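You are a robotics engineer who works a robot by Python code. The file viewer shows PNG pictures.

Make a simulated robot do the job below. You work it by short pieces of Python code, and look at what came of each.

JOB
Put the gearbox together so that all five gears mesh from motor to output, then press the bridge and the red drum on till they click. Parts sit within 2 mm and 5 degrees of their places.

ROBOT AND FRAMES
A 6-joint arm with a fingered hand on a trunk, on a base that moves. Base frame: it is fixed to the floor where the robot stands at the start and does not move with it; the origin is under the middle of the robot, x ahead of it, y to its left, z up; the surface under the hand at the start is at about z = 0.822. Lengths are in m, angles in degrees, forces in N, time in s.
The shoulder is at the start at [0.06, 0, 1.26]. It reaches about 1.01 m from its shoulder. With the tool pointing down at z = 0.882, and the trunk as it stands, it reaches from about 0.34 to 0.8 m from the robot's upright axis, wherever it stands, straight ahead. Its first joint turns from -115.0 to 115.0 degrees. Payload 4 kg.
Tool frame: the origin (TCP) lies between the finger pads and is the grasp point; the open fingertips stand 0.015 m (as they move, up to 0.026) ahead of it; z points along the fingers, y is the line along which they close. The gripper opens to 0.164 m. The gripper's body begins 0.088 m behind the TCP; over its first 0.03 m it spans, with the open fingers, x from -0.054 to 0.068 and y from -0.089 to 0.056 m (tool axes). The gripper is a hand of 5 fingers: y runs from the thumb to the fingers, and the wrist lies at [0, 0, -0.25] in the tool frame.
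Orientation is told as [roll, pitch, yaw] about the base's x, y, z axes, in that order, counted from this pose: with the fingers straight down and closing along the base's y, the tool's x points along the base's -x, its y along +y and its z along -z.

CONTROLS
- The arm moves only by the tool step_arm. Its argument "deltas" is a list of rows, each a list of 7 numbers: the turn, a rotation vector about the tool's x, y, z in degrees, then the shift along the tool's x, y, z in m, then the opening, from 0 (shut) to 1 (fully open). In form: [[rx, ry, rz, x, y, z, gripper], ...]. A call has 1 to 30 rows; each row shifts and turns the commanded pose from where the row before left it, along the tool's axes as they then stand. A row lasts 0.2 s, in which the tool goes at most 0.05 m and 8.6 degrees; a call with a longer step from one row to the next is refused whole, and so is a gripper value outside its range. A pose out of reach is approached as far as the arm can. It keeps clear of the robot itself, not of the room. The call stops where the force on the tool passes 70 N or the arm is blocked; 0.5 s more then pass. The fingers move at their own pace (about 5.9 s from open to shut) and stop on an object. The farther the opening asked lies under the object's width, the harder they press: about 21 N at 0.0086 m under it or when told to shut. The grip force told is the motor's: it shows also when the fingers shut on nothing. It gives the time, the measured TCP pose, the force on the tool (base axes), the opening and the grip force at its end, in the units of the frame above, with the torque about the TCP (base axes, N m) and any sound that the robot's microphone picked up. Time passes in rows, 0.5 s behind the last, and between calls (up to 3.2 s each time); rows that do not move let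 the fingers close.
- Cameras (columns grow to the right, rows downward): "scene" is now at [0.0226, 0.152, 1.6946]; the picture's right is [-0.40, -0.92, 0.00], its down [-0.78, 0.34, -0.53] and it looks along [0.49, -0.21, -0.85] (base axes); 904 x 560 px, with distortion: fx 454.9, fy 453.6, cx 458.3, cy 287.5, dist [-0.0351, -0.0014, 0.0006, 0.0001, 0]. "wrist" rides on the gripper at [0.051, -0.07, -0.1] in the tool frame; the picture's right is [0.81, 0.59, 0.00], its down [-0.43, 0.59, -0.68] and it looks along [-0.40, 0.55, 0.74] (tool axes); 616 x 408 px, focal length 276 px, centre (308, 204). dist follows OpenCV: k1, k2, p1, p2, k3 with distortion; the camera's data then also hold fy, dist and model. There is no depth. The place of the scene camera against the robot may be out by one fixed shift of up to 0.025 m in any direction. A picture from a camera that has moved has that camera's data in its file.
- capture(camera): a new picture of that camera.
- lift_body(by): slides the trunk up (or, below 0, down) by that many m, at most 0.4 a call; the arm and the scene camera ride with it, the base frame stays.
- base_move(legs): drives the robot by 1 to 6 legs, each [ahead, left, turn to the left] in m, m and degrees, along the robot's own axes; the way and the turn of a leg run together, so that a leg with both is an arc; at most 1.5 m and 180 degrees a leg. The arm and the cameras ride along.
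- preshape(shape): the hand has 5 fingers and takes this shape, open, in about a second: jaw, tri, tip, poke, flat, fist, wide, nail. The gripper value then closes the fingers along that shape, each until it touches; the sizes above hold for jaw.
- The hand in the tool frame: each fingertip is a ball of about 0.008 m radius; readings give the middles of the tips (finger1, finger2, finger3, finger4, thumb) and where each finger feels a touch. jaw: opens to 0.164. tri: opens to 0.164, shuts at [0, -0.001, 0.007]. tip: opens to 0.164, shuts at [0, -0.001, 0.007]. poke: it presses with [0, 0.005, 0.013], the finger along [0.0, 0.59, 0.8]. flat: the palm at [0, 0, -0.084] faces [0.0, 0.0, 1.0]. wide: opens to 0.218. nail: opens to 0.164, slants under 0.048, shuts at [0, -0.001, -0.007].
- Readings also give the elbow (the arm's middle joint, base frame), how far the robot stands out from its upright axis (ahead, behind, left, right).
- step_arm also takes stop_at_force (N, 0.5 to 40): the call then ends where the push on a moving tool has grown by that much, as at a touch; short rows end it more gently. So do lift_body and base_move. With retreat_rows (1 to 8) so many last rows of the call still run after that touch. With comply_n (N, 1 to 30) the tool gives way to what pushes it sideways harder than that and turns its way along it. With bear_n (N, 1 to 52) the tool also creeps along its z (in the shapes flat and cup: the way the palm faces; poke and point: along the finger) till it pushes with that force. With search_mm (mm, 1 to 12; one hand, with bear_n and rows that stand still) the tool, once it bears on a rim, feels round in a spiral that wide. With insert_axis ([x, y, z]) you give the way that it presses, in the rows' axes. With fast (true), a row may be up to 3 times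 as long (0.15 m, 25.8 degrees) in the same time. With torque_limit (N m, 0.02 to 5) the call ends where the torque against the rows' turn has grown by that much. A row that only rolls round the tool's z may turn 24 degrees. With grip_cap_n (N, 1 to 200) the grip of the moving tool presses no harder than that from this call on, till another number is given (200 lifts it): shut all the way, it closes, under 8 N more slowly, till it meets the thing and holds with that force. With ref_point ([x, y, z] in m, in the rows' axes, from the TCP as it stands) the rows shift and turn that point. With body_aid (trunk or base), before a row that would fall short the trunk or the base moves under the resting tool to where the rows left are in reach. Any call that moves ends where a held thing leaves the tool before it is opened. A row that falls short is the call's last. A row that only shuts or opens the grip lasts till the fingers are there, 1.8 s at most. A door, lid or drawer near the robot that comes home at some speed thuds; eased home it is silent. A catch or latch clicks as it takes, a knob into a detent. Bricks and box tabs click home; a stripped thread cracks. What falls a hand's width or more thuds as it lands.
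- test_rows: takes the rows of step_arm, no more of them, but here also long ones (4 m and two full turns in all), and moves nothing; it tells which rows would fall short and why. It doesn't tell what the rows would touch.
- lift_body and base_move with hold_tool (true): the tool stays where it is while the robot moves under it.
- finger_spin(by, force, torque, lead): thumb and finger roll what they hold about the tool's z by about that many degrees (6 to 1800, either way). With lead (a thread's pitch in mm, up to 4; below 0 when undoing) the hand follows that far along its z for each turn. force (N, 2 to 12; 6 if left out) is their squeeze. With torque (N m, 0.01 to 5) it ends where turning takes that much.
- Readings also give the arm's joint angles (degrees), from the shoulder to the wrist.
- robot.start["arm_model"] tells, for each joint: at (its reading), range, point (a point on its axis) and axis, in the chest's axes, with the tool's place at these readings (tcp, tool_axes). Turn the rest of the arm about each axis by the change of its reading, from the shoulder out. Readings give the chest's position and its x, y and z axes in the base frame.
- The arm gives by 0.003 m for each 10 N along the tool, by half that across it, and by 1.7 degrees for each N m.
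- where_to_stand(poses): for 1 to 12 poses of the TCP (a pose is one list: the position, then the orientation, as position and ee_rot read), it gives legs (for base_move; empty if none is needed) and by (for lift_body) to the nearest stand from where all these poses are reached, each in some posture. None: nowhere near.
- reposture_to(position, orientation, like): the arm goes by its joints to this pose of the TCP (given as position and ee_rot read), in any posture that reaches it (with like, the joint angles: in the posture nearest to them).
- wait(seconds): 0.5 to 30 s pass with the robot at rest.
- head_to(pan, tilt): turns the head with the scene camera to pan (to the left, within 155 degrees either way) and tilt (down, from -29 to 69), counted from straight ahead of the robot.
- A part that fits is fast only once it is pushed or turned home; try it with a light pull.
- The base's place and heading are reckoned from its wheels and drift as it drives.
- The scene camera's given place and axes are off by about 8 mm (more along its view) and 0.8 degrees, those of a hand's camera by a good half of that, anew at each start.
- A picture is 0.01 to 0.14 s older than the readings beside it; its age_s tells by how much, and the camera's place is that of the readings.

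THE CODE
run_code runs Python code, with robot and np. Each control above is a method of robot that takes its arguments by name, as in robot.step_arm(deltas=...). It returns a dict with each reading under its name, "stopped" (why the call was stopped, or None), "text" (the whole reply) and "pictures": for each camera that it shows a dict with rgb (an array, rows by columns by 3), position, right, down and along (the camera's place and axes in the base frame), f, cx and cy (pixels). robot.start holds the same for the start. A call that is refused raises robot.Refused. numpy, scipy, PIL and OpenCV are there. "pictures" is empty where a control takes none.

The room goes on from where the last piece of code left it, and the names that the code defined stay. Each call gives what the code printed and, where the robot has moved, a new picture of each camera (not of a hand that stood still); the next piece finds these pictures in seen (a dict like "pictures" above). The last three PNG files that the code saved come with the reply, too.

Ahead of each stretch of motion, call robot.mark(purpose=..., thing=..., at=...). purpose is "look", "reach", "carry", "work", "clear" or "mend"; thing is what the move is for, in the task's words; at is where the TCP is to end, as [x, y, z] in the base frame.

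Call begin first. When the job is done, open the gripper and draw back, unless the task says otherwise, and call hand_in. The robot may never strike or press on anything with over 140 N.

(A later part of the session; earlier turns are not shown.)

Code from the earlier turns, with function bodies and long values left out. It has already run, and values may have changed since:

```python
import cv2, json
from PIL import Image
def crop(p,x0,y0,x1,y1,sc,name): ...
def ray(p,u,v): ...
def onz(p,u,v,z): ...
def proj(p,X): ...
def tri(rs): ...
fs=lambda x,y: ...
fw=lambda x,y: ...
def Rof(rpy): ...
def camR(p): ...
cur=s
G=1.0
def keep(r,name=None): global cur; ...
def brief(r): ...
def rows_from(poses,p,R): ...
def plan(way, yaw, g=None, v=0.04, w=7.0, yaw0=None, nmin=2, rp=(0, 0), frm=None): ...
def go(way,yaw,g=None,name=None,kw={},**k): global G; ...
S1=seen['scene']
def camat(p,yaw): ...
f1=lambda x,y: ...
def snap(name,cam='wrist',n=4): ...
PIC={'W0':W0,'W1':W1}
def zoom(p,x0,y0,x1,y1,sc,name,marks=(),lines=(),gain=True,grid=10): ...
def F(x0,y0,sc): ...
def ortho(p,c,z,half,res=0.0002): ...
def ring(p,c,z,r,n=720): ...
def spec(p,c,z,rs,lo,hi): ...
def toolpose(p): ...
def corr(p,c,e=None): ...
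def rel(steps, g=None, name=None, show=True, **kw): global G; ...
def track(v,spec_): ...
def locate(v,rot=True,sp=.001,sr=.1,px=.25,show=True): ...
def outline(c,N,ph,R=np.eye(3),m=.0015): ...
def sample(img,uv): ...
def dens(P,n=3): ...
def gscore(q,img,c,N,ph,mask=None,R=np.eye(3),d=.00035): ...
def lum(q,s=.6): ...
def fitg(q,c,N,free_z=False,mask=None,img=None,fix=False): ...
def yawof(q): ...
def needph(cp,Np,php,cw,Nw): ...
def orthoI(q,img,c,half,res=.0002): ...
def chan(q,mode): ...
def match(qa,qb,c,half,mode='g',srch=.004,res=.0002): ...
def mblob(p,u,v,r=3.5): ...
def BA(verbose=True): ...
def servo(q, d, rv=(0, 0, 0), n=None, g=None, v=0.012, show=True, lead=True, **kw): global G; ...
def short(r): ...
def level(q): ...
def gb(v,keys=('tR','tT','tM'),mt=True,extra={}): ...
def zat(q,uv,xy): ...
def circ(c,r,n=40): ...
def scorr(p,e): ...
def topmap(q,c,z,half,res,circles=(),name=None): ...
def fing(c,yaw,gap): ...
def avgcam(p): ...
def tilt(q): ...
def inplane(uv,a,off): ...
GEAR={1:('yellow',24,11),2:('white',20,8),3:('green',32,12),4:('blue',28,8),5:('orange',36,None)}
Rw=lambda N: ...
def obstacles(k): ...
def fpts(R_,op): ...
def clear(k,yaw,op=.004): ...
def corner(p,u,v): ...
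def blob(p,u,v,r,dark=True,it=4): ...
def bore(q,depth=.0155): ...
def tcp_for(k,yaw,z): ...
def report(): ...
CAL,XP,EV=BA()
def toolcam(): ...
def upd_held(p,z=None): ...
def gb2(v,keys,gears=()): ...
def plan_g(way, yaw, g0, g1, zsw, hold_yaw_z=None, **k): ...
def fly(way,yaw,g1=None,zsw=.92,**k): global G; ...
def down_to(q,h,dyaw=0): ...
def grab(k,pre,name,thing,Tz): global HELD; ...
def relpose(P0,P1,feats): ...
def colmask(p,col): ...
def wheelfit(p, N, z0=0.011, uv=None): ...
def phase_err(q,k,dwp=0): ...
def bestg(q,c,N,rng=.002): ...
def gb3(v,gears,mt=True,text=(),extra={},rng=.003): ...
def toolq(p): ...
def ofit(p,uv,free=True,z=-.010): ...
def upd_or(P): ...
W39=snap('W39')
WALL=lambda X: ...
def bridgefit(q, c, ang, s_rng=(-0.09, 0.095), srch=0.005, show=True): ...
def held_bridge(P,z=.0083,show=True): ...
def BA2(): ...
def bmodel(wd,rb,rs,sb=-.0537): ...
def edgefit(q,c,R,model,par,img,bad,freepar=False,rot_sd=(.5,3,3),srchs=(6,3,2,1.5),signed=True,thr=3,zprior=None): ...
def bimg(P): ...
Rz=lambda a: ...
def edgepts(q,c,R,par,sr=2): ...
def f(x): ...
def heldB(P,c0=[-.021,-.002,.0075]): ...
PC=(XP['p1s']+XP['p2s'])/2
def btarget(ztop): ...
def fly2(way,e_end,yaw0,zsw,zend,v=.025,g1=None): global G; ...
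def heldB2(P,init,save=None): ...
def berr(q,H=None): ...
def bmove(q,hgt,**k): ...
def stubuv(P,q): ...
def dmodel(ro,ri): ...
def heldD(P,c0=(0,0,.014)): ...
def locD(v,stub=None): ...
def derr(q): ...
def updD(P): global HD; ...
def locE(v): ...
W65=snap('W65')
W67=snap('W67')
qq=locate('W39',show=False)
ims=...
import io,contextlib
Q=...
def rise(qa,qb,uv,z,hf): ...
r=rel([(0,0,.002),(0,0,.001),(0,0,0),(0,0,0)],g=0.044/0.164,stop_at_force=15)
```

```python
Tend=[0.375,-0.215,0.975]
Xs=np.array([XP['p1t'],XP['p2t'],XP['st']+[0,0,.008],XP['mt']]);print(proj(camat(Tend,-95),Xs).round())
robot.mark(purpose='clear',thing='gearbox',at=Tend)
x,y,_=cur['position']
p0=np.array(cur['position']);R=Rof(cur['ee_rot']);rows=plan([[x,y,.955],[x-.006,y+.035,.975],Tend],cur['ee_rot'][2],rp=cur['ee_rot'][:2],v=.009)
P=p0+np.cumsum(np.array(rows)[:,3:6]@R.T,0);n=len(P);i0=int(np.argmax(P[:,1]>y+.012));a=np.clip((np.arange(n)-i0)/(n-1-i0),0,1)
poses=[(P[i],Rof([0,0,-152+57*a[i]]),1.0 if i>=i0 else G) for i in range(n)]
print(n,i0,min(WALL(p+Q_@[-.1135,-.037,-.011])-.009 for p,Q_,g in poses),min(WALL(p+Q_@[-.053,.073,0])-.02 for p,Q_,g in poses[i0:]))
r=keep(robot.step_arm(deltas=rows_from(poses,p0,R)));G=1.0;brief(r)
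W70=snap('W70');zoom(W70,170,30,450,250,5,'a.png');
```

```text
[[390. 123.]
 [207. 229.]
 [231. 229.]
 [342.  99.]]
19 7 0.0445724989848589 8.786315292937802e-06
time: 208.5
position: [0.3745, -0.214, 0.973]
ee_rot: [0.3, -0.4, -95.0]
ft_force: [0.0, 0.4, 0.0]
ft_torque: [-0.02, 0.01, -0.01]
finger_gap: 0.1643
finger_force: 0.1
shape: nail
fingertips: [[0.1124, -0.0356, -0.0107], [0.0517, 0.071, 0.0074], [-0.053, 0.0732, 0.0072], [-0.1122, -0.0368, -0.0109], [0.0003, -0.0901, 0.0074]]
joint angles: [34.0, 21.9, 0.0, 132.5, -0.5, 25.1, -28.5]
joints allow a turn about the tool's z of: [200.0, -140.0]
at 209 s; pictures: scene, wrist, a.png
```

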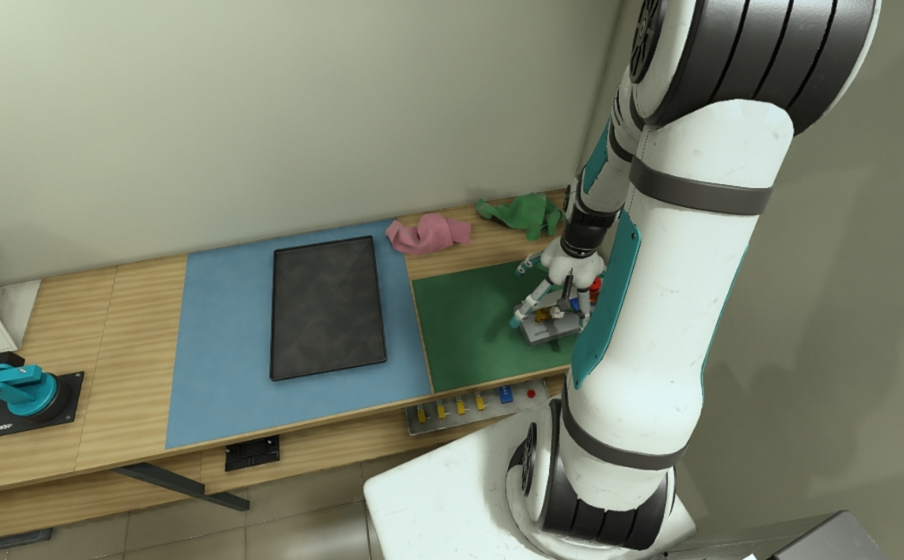

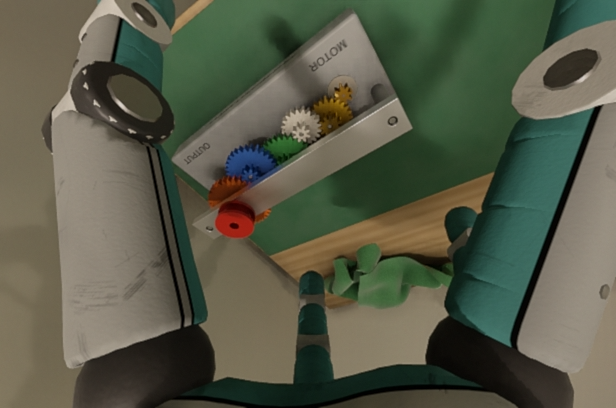

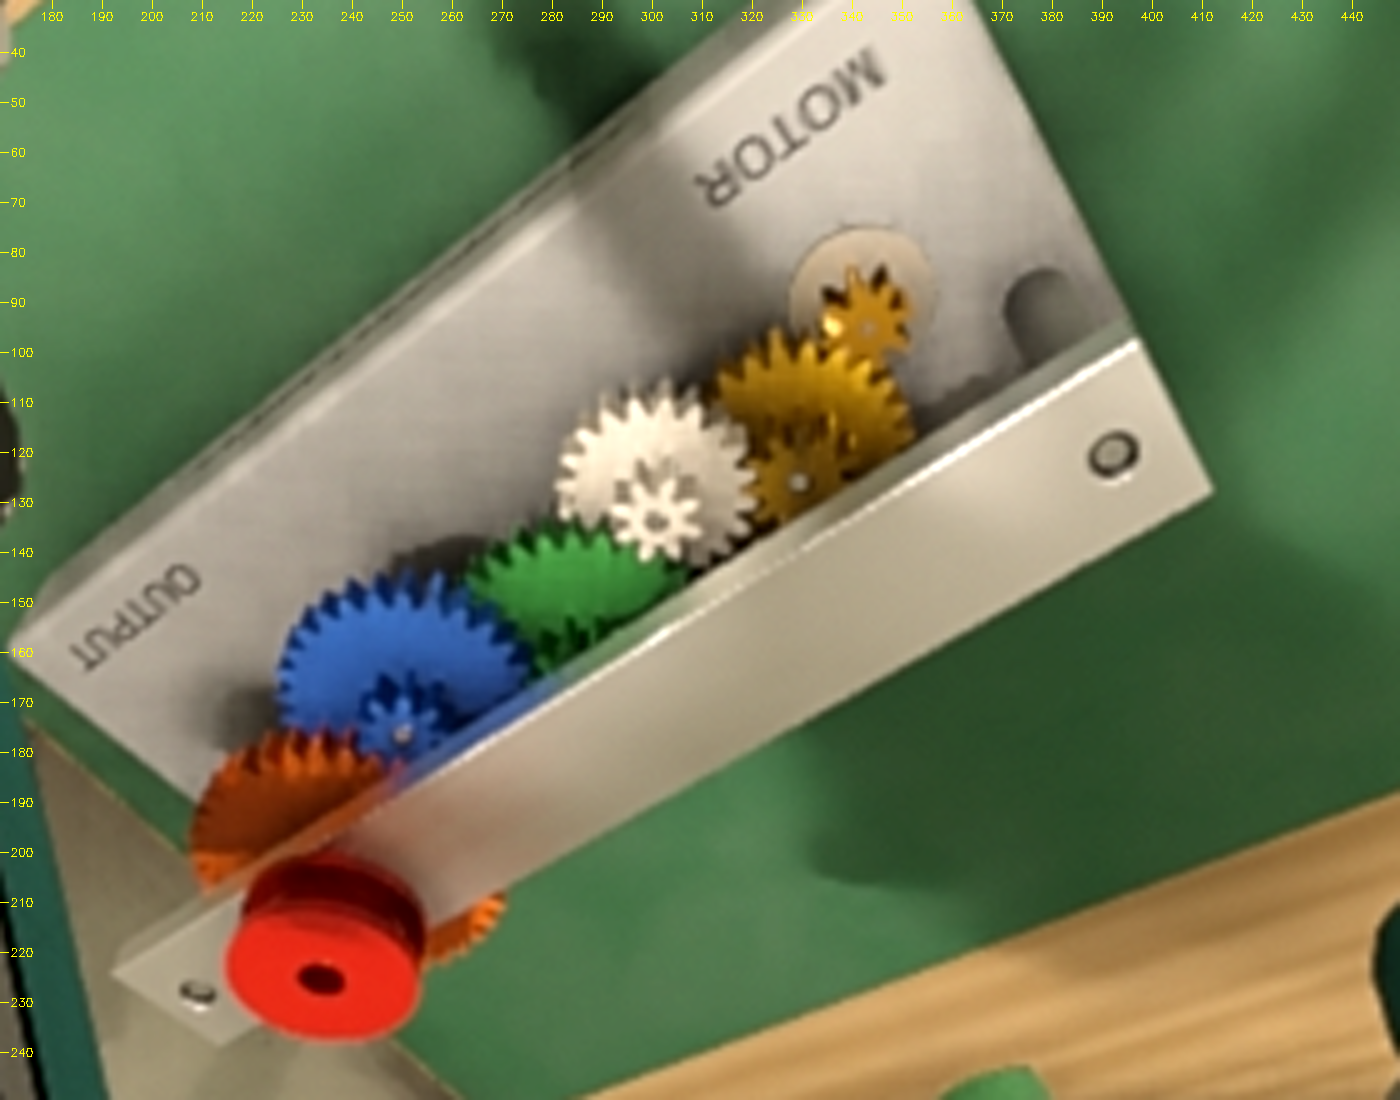

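```python
q=gb('W70',('tR','tT','tM','tO','tU'));e=F(170,30,5)
for nm,uv,k,exp in(('yellow pin',e(799,481),'g1',XP['g1'][2]-.001),('blue pin',e(402,733),'g4',XP['g4'][2]-.001),('bridge h1',e(1114,453),'p1s',PC[2]+.008),('bridge h2',e(198,993),'p2s',PC[2]+.008),('drum top',blob(W70,*e(321,979),8),'st',XP['w5'][2]+.012+.014)):
    z,res=zat(q,uv,XP[k]);print(nm,'height off mm',round((z-exp)*1e3,1),'side',res.round(1))
L=[]
for k in range(1,6):
    c=XP[f'g{k}']-[0,0,.0085] if k<5 else XP['w5'];w=fitg(q,c,GEAR[k][1],fix=True);L.append(proj(q,outline(c,GEAR[k][1],w[1])))
zoom(W70,185,70,420,250,6,'a.png',lines=L)
d=cv2.absdiff(S1['rgb'],seen['scene']['rgb']);Image.fromarray(np.clip(d.astype(int)*3,0,255).astype(np.uint8)).save('b.png')
```

```text
W70 tcp [ 0.3747 -0.2137  0.9739] d mm [-0.6938 -0.0681 -0.9573] deg [ 0.0031  0.0122 -0.0159] res {'tR': [0.01, -0.02], 'tT': [0.01, -0.03], 'tM': [0.02, 0.2], 'tO': [-0.06, 0.03], 'tU': [0.04, -0.06], 'mt': [-0.05, -0.18]}
yellow pin height off mm 0.3 side [-0.1 -0.2]
blue pin height off mm -0.1 side [0.1 0.1]
bridge h1 height off mm -0.1 side [0.  0.1]
bridge h2 height off mm 0.6 side [0.2 0.1]
drum top height off mm -0.0 side [0. 0.]
at 209 s; pictures: a.png, b.png
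```

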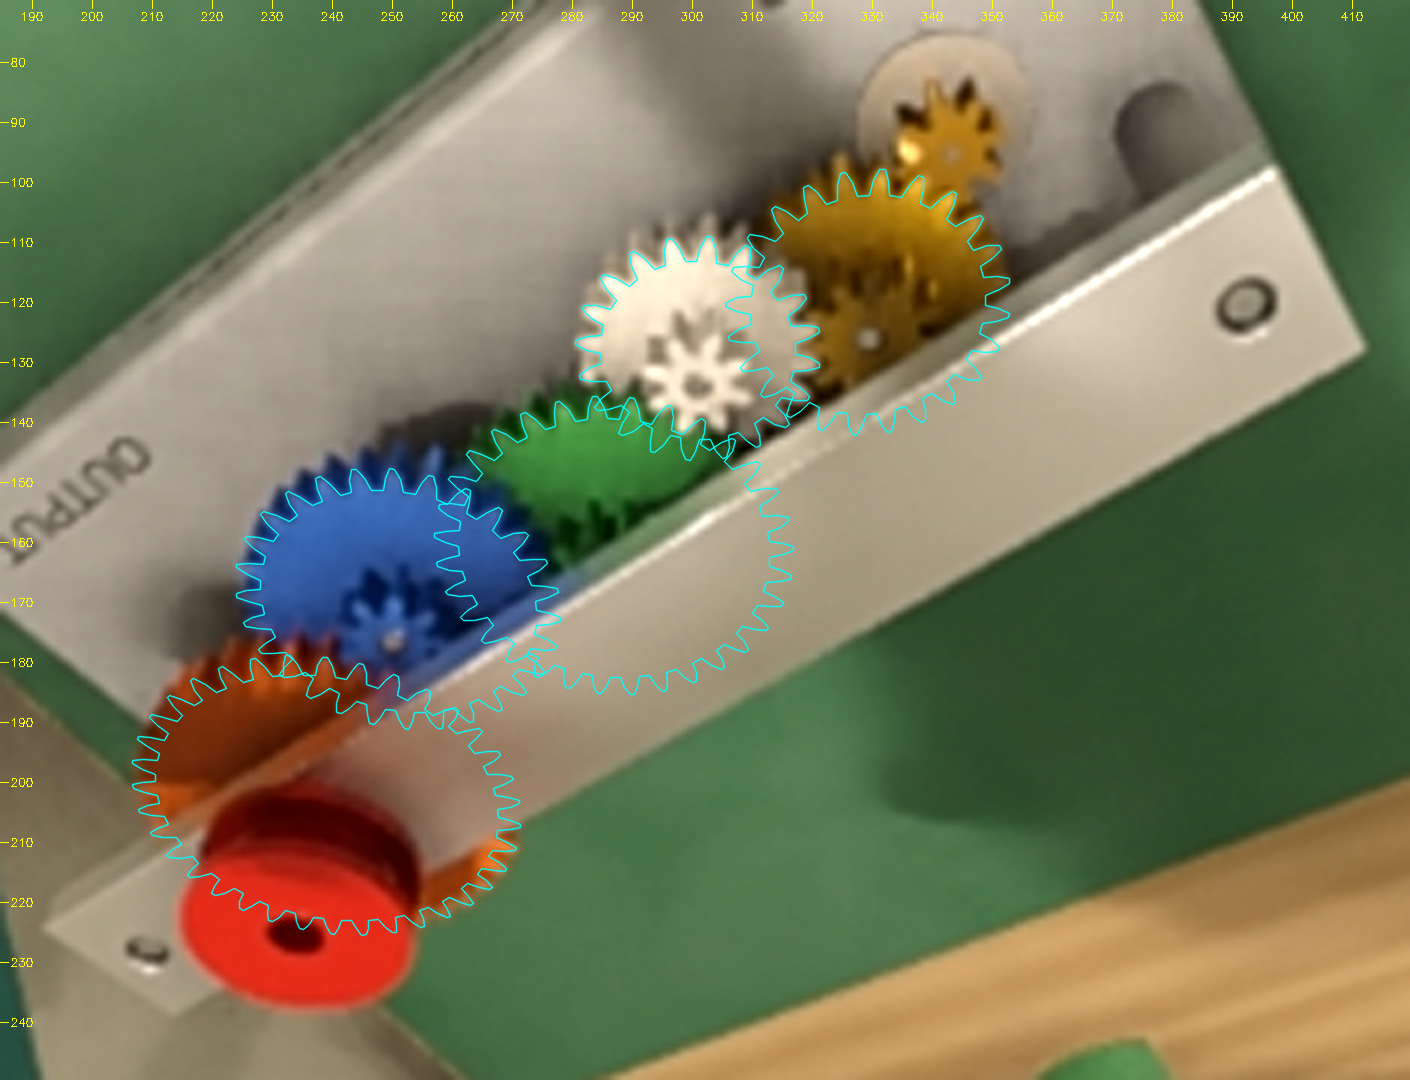

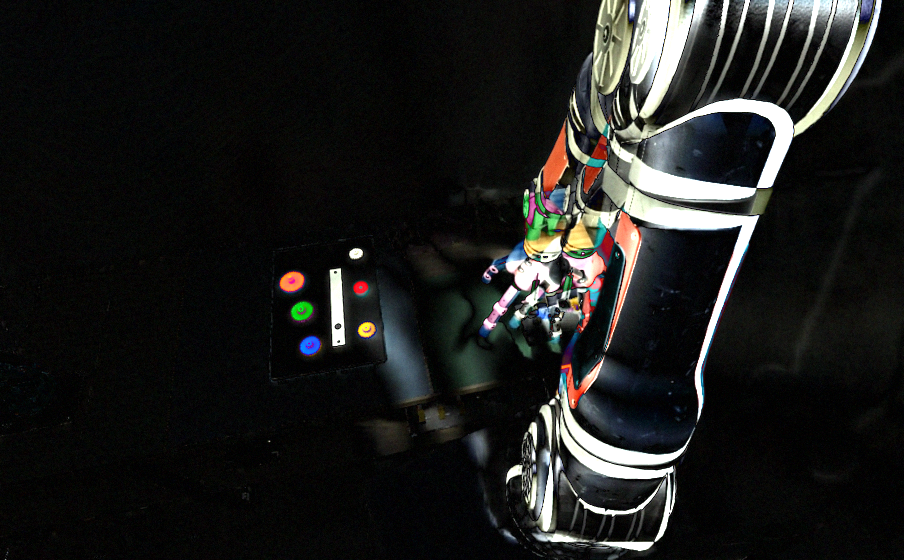

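Request:
hand_in()

```text
Handed in.
```

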